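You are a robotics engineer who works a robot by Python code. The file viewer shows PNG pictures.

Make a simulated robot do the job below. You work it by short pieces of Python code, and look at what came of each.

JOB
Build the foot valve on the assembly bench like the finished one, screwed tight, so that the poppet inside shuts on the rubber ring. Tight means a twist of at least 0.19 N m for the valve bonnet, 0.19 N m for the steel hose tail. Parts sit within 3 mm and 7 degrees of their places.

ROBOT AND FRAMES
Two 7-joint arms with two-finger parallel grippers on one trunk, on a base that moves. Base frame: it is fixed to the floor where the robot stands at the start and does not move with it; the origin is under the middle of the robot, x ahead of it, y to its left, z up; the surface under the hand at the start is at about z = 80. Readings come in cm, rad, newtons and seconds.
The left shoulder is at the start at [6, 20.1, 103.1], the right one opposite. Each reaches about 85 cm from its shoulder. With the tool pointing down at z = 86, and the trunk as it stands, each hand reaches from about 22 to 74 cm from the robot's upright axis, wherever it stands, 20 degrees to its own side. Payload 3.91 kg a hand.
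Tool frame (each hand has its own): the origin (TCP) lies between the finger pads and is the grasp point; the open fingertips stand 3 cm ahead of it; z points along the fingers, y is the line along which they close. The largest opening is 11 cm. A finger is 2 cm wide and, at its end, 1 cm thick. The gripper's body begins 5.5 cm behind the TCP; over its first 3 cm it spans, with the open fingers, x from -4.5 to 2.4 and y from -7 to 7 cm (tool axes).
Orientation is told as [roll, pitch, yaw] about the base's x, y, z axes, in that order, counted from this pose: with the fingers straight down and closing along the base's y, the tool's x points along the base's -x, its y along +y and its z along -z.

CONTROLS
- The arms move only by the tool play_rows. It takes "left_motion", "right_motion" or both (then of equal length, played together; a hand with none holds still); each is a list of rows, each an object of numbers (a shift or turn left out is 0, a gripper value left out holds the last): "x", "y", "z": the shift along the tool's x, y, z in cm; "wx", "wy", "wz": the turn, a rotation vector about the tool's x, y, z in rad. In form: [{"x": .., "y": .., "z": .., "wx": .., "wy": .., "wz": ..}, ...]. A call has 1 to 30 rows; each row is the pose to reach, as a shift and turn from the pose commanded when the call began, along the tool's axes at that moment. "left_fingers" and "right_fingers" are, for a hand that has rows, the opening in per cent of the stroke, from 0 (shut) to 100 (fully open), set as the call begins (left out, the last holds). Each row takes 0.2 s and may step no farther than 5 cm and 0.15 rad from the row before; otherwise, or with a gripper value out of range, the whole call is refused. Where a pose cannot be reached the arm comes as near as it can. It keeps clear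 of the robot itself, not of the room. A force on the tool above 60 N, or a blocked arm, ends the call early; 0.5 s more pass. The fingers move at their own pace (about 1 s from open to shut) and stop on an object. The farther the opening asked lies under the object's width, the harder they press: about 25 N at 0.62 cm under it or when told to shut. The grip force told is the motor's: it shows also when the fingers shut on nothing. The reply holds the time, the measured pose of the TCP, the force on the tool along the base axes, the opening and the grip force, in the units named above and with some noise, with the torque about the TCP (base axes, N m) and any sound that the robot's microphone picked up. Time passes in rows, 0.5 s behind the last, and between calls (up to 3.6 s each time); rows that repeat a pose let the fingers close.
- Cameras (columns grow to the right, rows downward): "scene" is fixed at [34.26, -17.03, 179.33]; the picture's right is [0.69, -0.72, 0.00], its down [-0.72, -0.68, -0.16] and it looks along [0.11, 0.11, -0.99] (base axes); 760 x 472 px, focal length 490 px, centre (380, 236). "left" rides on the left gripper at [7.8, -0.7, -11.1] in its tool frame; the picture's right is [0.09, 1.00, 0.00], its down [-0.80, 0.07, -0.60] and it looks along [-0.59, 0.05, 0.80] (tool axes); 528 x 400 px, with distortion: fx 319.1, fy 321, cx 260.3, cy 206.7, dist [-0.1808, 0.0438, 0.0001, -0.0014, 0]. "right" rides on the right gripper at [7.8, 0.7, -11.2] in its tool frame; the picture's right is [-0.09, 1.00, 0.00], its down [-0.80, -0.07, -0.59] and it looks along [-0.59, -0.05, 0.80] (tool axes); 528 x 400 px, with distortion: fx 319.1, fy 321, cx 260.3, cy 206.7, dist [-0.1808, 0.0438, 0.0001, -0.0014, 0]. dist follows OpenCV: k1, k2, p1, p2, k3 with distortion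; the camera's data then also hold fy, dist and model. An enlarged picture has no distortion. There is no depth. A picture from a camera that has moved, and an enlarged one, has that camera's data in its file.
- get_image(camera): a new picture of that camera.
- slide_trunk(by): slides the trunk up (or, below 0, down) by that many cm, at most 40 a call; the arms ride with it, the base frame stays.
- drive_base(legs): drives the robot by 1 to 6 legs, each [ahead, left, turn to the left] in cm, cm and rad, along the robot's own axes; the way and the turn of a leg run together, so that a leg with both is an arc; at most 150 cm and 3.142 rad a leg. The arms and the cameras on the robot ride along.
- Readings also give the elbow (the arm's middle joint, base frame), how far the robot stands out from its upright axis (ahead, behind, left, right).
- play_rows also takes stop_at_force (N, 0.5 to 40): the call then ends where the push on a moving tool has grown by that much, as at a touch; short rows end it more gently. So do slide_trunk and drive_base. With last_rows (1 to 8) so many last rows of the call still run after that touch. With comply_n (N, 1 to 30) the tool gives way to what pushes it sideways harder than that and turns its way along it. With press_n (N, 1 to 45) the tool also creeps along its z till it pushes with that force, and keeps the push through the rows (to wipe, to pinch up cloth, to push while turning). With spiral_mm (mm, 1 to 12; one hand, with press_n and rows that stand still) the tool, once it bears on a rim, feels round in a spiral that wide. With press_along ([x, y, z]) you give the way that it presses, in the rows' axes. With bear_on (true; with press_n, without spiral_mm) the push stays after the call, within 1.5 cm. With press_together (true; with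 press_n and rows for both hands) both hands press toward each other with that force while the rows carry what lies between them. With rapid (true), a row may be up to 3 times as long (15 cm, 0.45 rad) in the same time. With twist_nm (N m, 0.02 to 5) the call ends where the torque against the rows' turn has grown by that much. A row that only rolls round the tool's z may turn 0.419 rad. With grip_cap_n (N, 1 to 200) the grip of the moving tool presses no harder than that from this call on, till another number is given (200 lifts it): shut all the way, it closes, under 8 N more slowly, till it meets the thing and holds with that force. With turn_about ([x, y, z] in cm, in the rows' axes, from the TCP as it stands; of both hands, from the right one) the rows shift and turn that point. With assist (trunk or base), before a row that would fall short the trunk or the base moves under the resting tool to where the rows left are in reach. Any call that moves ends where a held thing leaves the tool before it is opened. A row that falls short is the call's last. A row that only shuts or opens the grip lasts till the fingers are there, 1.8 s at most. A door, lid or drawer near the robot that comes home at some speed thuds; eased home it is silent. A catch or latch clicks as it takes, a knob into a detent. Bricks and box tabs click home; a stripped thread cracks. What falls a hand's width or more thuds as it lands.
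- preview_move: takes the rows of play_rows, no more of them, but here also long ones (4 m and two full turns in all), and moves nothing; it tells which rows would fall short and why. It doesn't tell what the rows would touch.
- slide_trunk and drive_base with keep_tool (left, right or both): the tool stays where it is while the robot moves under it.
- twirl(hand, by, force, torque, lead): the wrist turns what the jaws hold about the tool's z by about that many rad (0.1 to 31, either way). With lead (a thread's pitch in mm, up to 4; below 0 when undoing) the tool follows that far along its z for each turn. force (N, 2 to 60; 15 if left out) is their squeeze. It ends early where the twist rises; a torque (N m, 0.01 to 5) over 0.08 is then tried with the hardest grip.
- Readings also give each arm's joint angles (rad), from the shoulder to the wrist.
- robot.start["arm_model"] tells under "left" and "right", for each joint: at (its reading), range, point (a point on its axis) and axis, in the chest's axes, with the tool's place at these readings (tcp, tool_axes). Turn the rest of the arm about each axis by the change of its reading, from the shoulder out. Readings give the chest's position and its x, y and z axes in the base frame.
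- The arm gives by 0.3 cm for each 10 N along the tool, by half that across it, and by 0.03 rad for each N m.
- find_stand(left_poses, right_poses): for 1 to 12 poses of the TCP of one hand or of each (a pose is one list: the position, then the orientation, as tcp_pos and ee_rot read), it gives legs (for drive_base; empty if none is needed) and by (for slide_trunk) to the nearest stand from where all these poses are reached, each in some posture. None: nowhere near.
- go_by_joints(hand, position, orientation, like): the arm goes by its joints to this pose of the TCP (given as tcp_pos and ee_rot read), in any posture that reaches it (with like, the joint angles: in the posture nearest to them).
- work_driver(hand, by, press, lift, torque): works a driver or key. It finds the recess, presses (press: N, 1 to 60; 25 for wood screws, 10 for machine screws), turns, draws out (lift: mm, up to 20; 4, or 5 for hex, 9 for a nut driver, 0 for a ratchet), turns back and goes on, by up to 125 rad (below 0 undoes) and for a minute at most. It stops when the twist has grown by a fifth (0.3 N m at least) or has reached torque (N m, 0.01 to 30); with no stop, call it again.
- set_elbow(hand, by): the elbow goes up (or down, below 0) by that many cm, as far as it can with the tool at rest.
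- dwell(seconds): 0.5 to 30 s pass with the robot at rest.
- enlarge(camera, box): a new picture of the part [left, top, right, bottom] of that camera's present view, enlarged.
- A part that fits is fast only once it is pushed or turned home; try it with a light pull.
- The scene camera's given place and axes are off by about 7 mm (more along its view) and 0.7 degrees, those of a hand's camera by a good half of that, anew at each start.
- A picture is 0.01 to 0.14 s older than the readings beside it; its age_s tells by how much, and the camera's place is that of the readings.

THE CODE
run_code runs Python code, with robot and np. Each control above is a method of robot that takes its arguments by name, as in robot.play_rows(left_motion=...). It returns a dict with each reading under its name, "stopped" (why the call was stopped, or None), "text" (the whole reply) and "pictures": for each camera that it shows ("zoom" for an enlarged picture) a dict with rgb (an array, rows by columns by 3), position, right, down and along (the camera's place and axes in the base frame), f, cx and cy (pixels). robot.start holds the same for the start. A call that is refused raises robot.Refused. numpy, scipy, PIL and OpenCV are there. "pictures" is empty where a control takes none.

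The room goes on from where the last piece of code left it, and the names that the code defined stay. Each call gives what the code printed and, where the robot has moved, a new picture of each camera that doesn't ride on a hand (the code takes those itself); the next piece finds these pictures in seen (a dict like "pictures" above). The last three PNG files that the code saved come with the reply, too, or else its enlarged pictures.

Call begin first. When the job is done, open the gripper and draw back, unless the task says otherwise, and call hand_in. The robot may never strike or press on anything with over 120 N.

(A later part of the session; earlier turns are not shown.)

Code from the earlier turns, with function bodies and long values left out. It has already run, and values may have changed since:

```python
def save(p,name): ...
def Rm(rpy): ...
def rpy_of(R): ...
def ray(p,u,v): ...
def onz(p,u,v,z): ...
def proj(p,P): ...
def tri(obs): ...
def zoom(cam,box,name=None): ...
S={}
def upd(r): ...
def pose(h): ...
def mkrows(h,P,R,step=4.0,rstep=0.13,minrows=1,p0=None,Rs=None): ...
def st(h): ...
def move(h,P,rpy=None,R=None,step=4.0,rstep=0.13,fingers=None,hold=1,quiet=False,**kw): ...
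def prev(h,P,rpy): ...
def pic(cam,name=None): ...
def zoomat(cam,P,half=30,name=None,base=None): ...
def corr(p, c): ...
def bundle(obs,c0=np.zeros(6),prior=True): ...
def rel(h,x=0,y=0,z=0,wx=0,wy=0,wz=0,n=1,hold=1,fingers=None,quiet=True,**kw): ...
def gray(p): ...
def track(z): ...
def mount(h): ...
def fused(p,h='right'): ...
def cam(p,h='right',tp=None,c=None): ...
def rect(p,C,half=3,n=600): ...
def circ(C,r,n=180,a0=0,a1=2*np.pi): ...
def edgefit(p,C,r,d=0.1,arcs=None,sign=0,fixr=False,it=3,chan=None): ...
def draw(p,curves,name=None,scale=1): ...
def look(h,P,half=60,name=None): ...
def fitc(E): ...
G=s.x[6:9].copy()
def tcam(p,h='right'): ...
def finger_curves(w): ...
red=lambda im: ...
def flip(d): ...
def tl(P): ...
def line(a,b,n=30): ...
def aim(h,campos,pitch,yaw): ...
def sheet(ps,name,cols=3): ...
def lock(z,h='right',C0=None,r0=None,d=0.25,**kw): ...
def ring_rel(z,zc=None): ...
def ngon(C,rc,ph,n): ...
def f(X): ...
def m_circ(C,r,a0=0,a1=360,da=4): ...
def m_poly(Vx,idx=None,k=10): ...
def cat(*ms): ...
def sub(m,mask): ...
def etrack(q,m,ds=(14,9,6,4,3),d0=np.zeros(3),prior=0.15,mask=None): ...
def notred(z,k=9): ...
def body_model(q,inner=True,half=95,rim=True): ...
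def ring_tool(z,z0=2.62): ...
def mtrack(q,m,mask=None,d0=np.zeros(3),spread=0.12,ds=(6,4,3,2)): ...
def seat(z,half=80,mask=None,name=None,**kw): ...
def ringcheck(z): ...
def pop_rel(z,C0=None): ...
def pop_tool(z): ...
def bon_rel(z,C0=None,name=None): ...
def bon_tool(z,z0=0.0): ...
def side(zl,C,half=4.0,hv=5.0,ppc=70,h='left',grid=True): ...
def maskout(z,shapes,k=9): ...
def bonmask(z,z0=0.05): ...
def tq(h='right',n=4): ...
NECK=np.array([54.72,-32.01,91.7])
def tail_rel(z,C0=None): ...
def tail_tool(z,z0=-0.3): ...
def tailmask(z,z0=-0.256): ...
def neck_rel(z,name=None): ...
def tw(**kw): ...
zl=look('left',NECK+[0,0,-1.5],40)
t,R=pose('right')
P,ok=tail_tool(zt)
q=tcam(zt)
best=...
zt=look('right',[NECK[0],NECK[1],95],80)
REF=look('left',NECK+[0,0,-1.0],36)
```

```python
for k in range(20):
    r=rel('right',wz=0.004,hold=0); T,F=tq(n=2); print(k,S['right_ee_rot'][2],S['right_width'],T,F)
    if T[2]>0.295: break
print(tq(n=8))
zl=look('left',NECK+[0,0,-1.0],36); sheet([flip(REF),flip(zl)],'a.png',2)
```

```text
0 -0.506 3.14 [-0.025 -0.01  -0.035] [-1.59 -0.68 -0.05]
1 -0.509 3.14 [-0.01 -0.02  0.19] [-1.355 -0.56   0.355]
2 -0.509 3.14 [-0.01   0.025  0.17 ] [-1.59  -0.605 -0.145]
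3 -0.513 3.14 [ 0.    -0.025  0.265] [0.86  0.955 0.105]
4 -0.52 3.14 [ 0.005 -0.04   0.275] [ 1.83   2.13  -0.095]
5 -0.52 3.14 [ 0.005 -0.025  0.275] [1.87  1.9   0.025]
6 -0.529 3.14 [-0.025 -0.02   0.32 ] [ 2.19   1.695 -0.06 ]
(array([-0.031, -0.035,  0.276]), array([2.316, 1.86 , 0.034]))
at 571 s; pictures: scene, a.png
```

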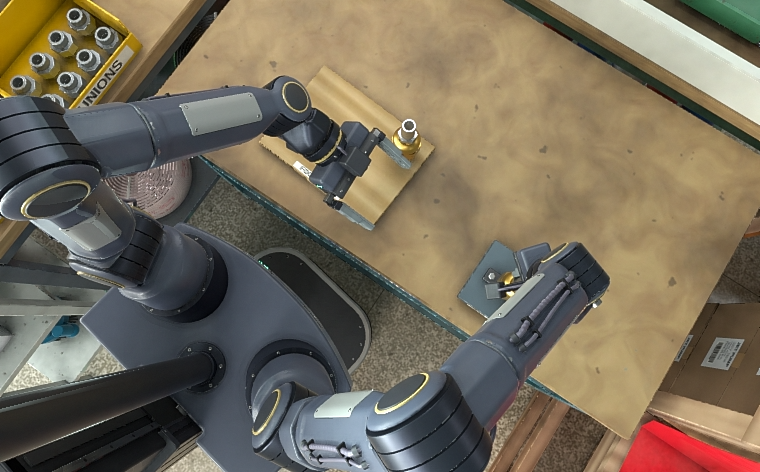

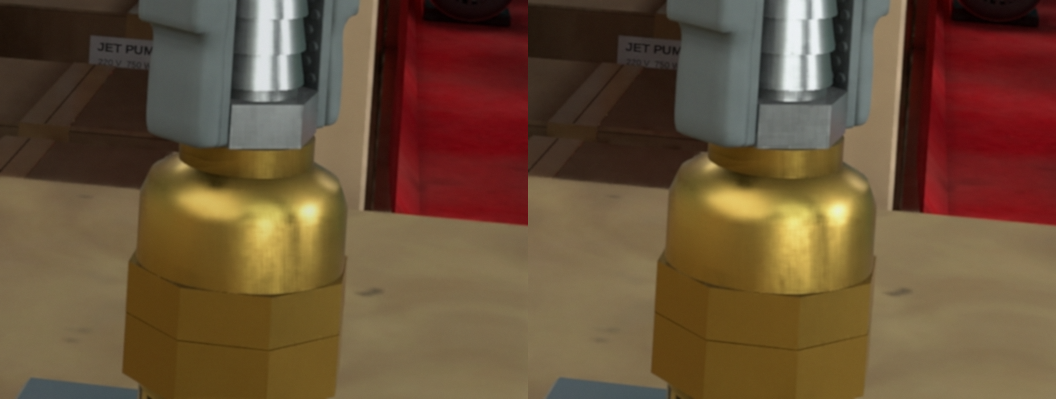

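```python
for k in range(6):
    r=rel('right',wz=0.004,hold=0); T,F=tq(n=4); print(k,S['right_ee_rot'][2],S['right_width'],T,F)
    if T[2]>0.31: break
print(tq(n=6))
rel('right',hold=6,fingers=60,quiet=False)
rel('right',z=-9,n=6,hold=2,stop_at_force=6,quiet=False); upd(robot.dwell(seconds=0.5))
TOP=np.array([NECK[0],NECK[1],96.7])
z=look('right',TOP-[0,0,2],60); print(tail_rel(z,TOP))
zl=look('left',G+[0,0,1.5],62); sheet([flip(zl),z],'a.png',2)
```

```text
0 -0.53 3.14 [-0.03 -0.04  0.26] [ 1.765  1.985 -0.05 ]
1 -0.538 3.14 [-0.035 -0.037  0.265] [-1.742  0.255 -3.145]
2 -0.538 3.14 [-0.035  0.     0.247] [-2.167 -0.302 -3.393]
3 -0.538 3.14 [-0.04  0.02  0.26] [-1.655 -0.025 -3.345]
4 -0.548 3.14 [-0.035 -0.015  0.31 ] [-2.208 -0.39   0.012]
5 -0.548 3.14 [-0.048 -0.005  0.293] [-1.677 -0.285 -0.113]
(array([-0.028,  0.005,  0.272]), array([-1.602, -0.285,  0.052]))
right t 591.9 pos [54.73, -32.13, 94.79] rot [0.0, -0.003, -0.56] F [-0.8, 0.0, 0.0] T [-0.02, 0.0, 0.0] w 6.53 gf 0.0 stop None
right t 596.1 pos [54.83, -32.12, 103.87] rot [0.0, -0.001, -0.56] F [-0.1, 0.2, -0.1] T [0.01, -0.01, -0.02] w 6.53 gf 0.0 stop None
(array([0.052, 0.043, 7.212]), 0.9861111111111112, array([ 54.785, -32.08 ,  96.618]))
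at 597 s; pictures: scene, a.png
```

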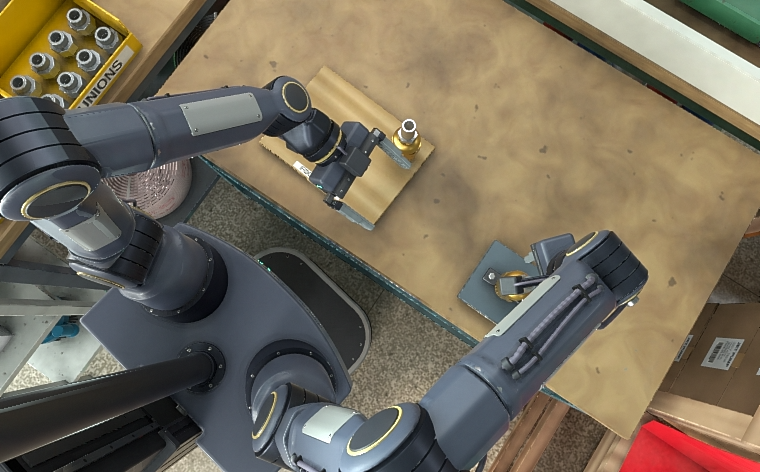

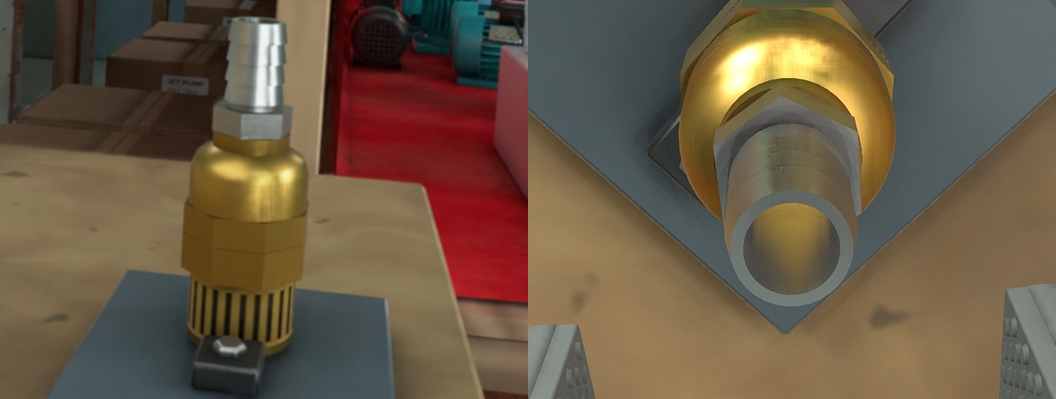

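```python
print([k for k in S if not k.startswith(('left','right'))])
def hexphase(zt,P):
    q=tcam(zt); res=[]
    for ph in np.radians(np.arange(-8,8.1,1)):
        Vx=ngon(P+[0,0,3.95],1.83,ph,6); m=m_poly(Vx,k=14); m=sub(m,m[0][:,0]>-0.3)
        D,okk,n=etrack(q,m,ds=(4,3,2),prior=0.03); res.append((round(okk-np.linalg.norm(D[:2]),3),round(np.degrees(ph)),D))
    return max(res,key=lambda r:r[0])
rel('right',x=0.03,y=0.02,z=7.15,n=6,hold=2,fingers=42,stop_at_force=5,quiet=False)
zt=look('right',[NECK[0],NECK[1],95],75); P,ok=tail_tool(zt,0.0); print(P,ok,hexphase(zt,P)); save(zt,'a.png')
```

```text
['stopped', 'text', 'taken', 'clock', 'trunk travel left (down, up)', 'robot x, y, heading', 'stands out', 'chest position', 'chest axes', 'stopped in row 13 (right hand)', 'stopped in row 10 (right hand)', 'stopped in row 8 (right hand)', 'stopped in row 5 (right hand)', 'fingers rolled', 'strokes', 'stopped in row 2 (right hand)', 'stopped in row 12 (right hand)']
right t 600.0 pos [54.87, -32.01, 96.72] rot [-0.002, 0.0, -0.559] F [0.2, 0.3, 0.0] T [0.01, 0.0, -0.05] w 4.65 gf 0.0 stop None
[ 0.055  0.003 -0.003] 0.9722222222222222 (np.float64(0.813), -1, array([ 0.126,  0.003, -0.267]))
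at 600 s; pictures: scene, a.png
```

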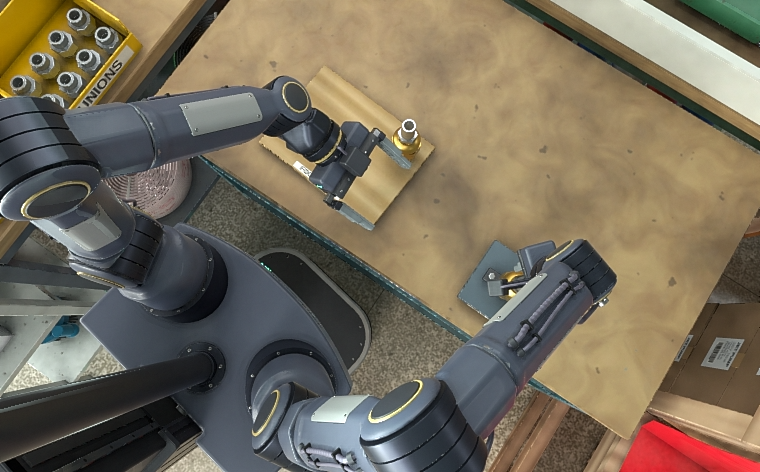

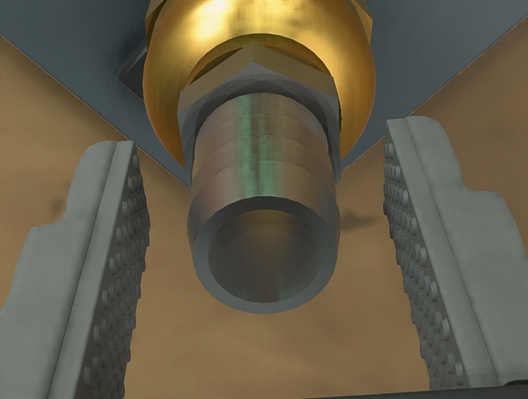

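```python
rel('right',x=0.01,z=1.75,wz=-0.012,n=4,hold=2,stop_at_force=4,quiet=False)
rel('right',hold=8,fingers=0,grip_cap_n=10); rel('right',hold=4,fingers=0,grip_cap_n=35,quiet=False); print('shut',tq())
REF=look('left',NECK+[0,0,-2.0],40)
for k in range(30):
    r=rel('right',wz=0.006,hold=0); T,F=tq(n=4); print(k,S['right_ee_rot'][2],S['right_width'],T,F)
    if T[2]>0.335 or any('sound' in kk for kk in S): break
print(tq(n=8))
zl=look('left',NECK+[0,0,-2.0],40); sheet([flip(REF),flip(zl)],'a.png',2)
```

```text
right t 601.5 pos [54.7, -32.04, 94.94] rot [-0.003, 0.001, -0.551] F [0.3, 0.6, 0.4] T [-0.02, -0.01, 0.0] w 4.65 gf 0.0 stop None
right t 605.9 pos [54.71, -32.05, 94.98] rot [-0.003, 0.001, -0.551] F [-0.7, -0.1, -0.8] T [-0.01, -0.05, 0.02] w 3.14 gf 24.3 stop None
shut (array([-0.022, -0.007,  0.   ]), array([-1.338, -0.372,  0.032]))
0 -0.551 3.14 [-0.01  -0.01  -0.018] [1.297 1.19  2.388]
1 -0.552 3.14 [-0.003 -0.025  0.225] [0.052 0.12  2.882]
2 -0.552 3.14 [-0.013 -0.033  0.215] [0.02  0.188 2.708]
3 -0.561 3.14 [-0.015 -0.06   0.305] [-0.113  0.018  2.8  ]
4 -0.569 3.14 [ 0.    -0.045  0.312] [-0.15   0.103  2.695]
5 -0.574 3.14 [-0.01 -0.06  0.35] [-0.268 -0.055  2.803]
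(array([-0.005, -0.055,  0.3  ]), array([-0.222,  0.019,  2.732]))
at 626 s; pictures: scene, a.png
```

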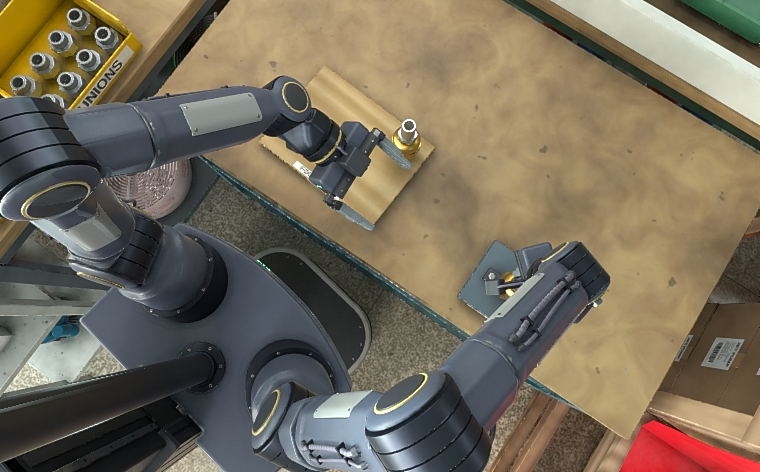

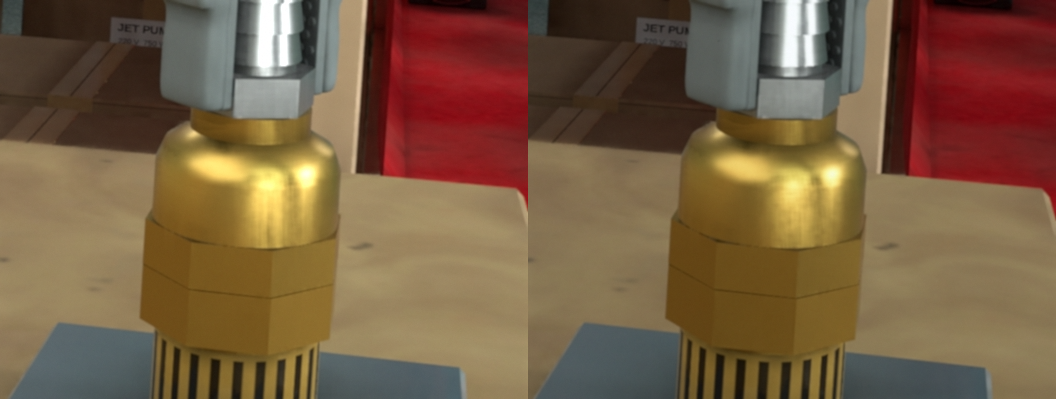

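```python
rel('right',hold=6,fingers=70,quiet=False)
rel('right',z=-9,n=6,hold=1,stop_at_force=6,quiet=False)
move('right',[46,-36,113],[0,0,-0.2],fingers=100)
upd(robot.dwell(seconds=1))
zl=look('left',G+[0,0,1.5],62)
move('left',[44,20,106],[0,-0.8,-1.0],quiet=True)
zf=look('left',[61.5,1.77,88.5],90)
move('left',[43,26,115],[0,-0.2,-0.3]); upd(robot.dwell(seconds=1))
sheet([flip(zl),flip(zf)],'a.png',2)
zz=zoom('scene',[250,55,450,235],'b.png'); print([k for k in S if 'sound' in k.lower()])
```

```text
right t 628.8 pos [54.73, -32.03, 94.97] rot [-0.002, 0.003, -0.588] F [-0.1, 0.3, -0.2] T [-0.02, 0.02, -0.01] w 7.74 gf 0.1 stop None
right t 632.8 pos [54.68, -32.15, 104.0] rot [-0.002, 0.003, -0.588] F [-0.2, -0.5, -0.7] T [0.0, 0.0, 0.01] w 7.74 gf 0.0 stop None
right t 634.3 pos [46.03, -35.82, 112.92] rot [-0.001, -0.005, -0.196] F [-0.4, 0.1, -0.5] T [0.01, 0.0, 0.01] w 10.98 gf 0.1 stop None
left t 639.7 pos [43.11, 25.67, 115.04] rot [0.001, -0.199, -0.297] F [0.4, -0.5, 0.5] T [-0.01, 0.02, 0.02] w 11.0 gf 0.0 stop None
[]
at 641 s; pictures: scene, a.png, b.png
```

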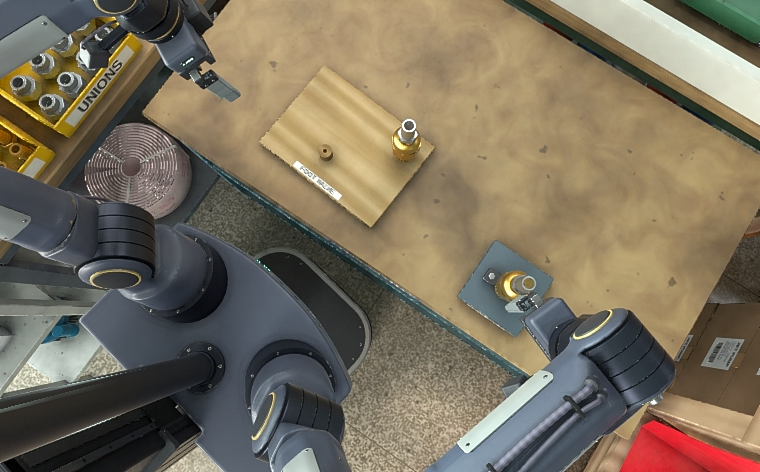

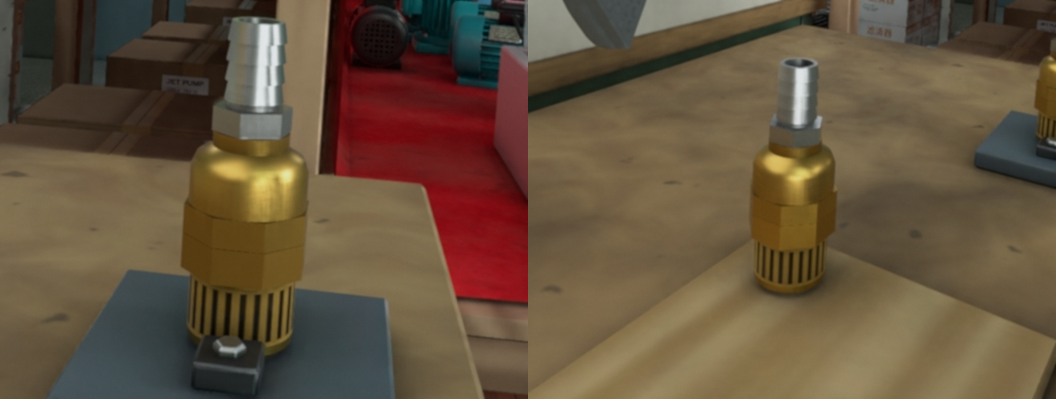

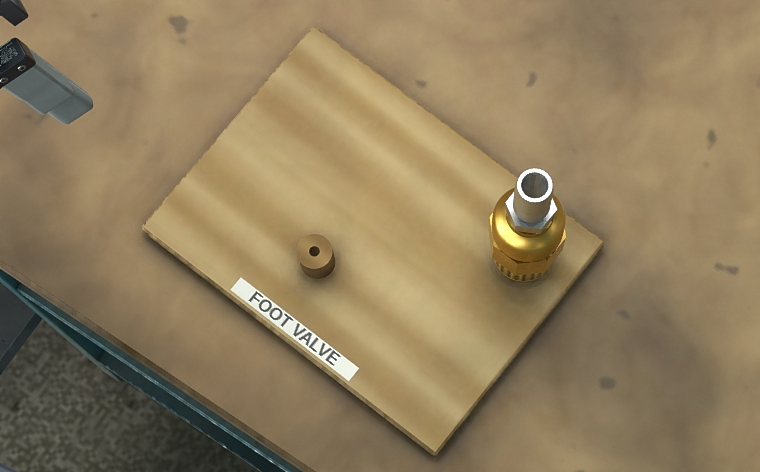

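Request:
hand_in()

```text
Handed in.
```

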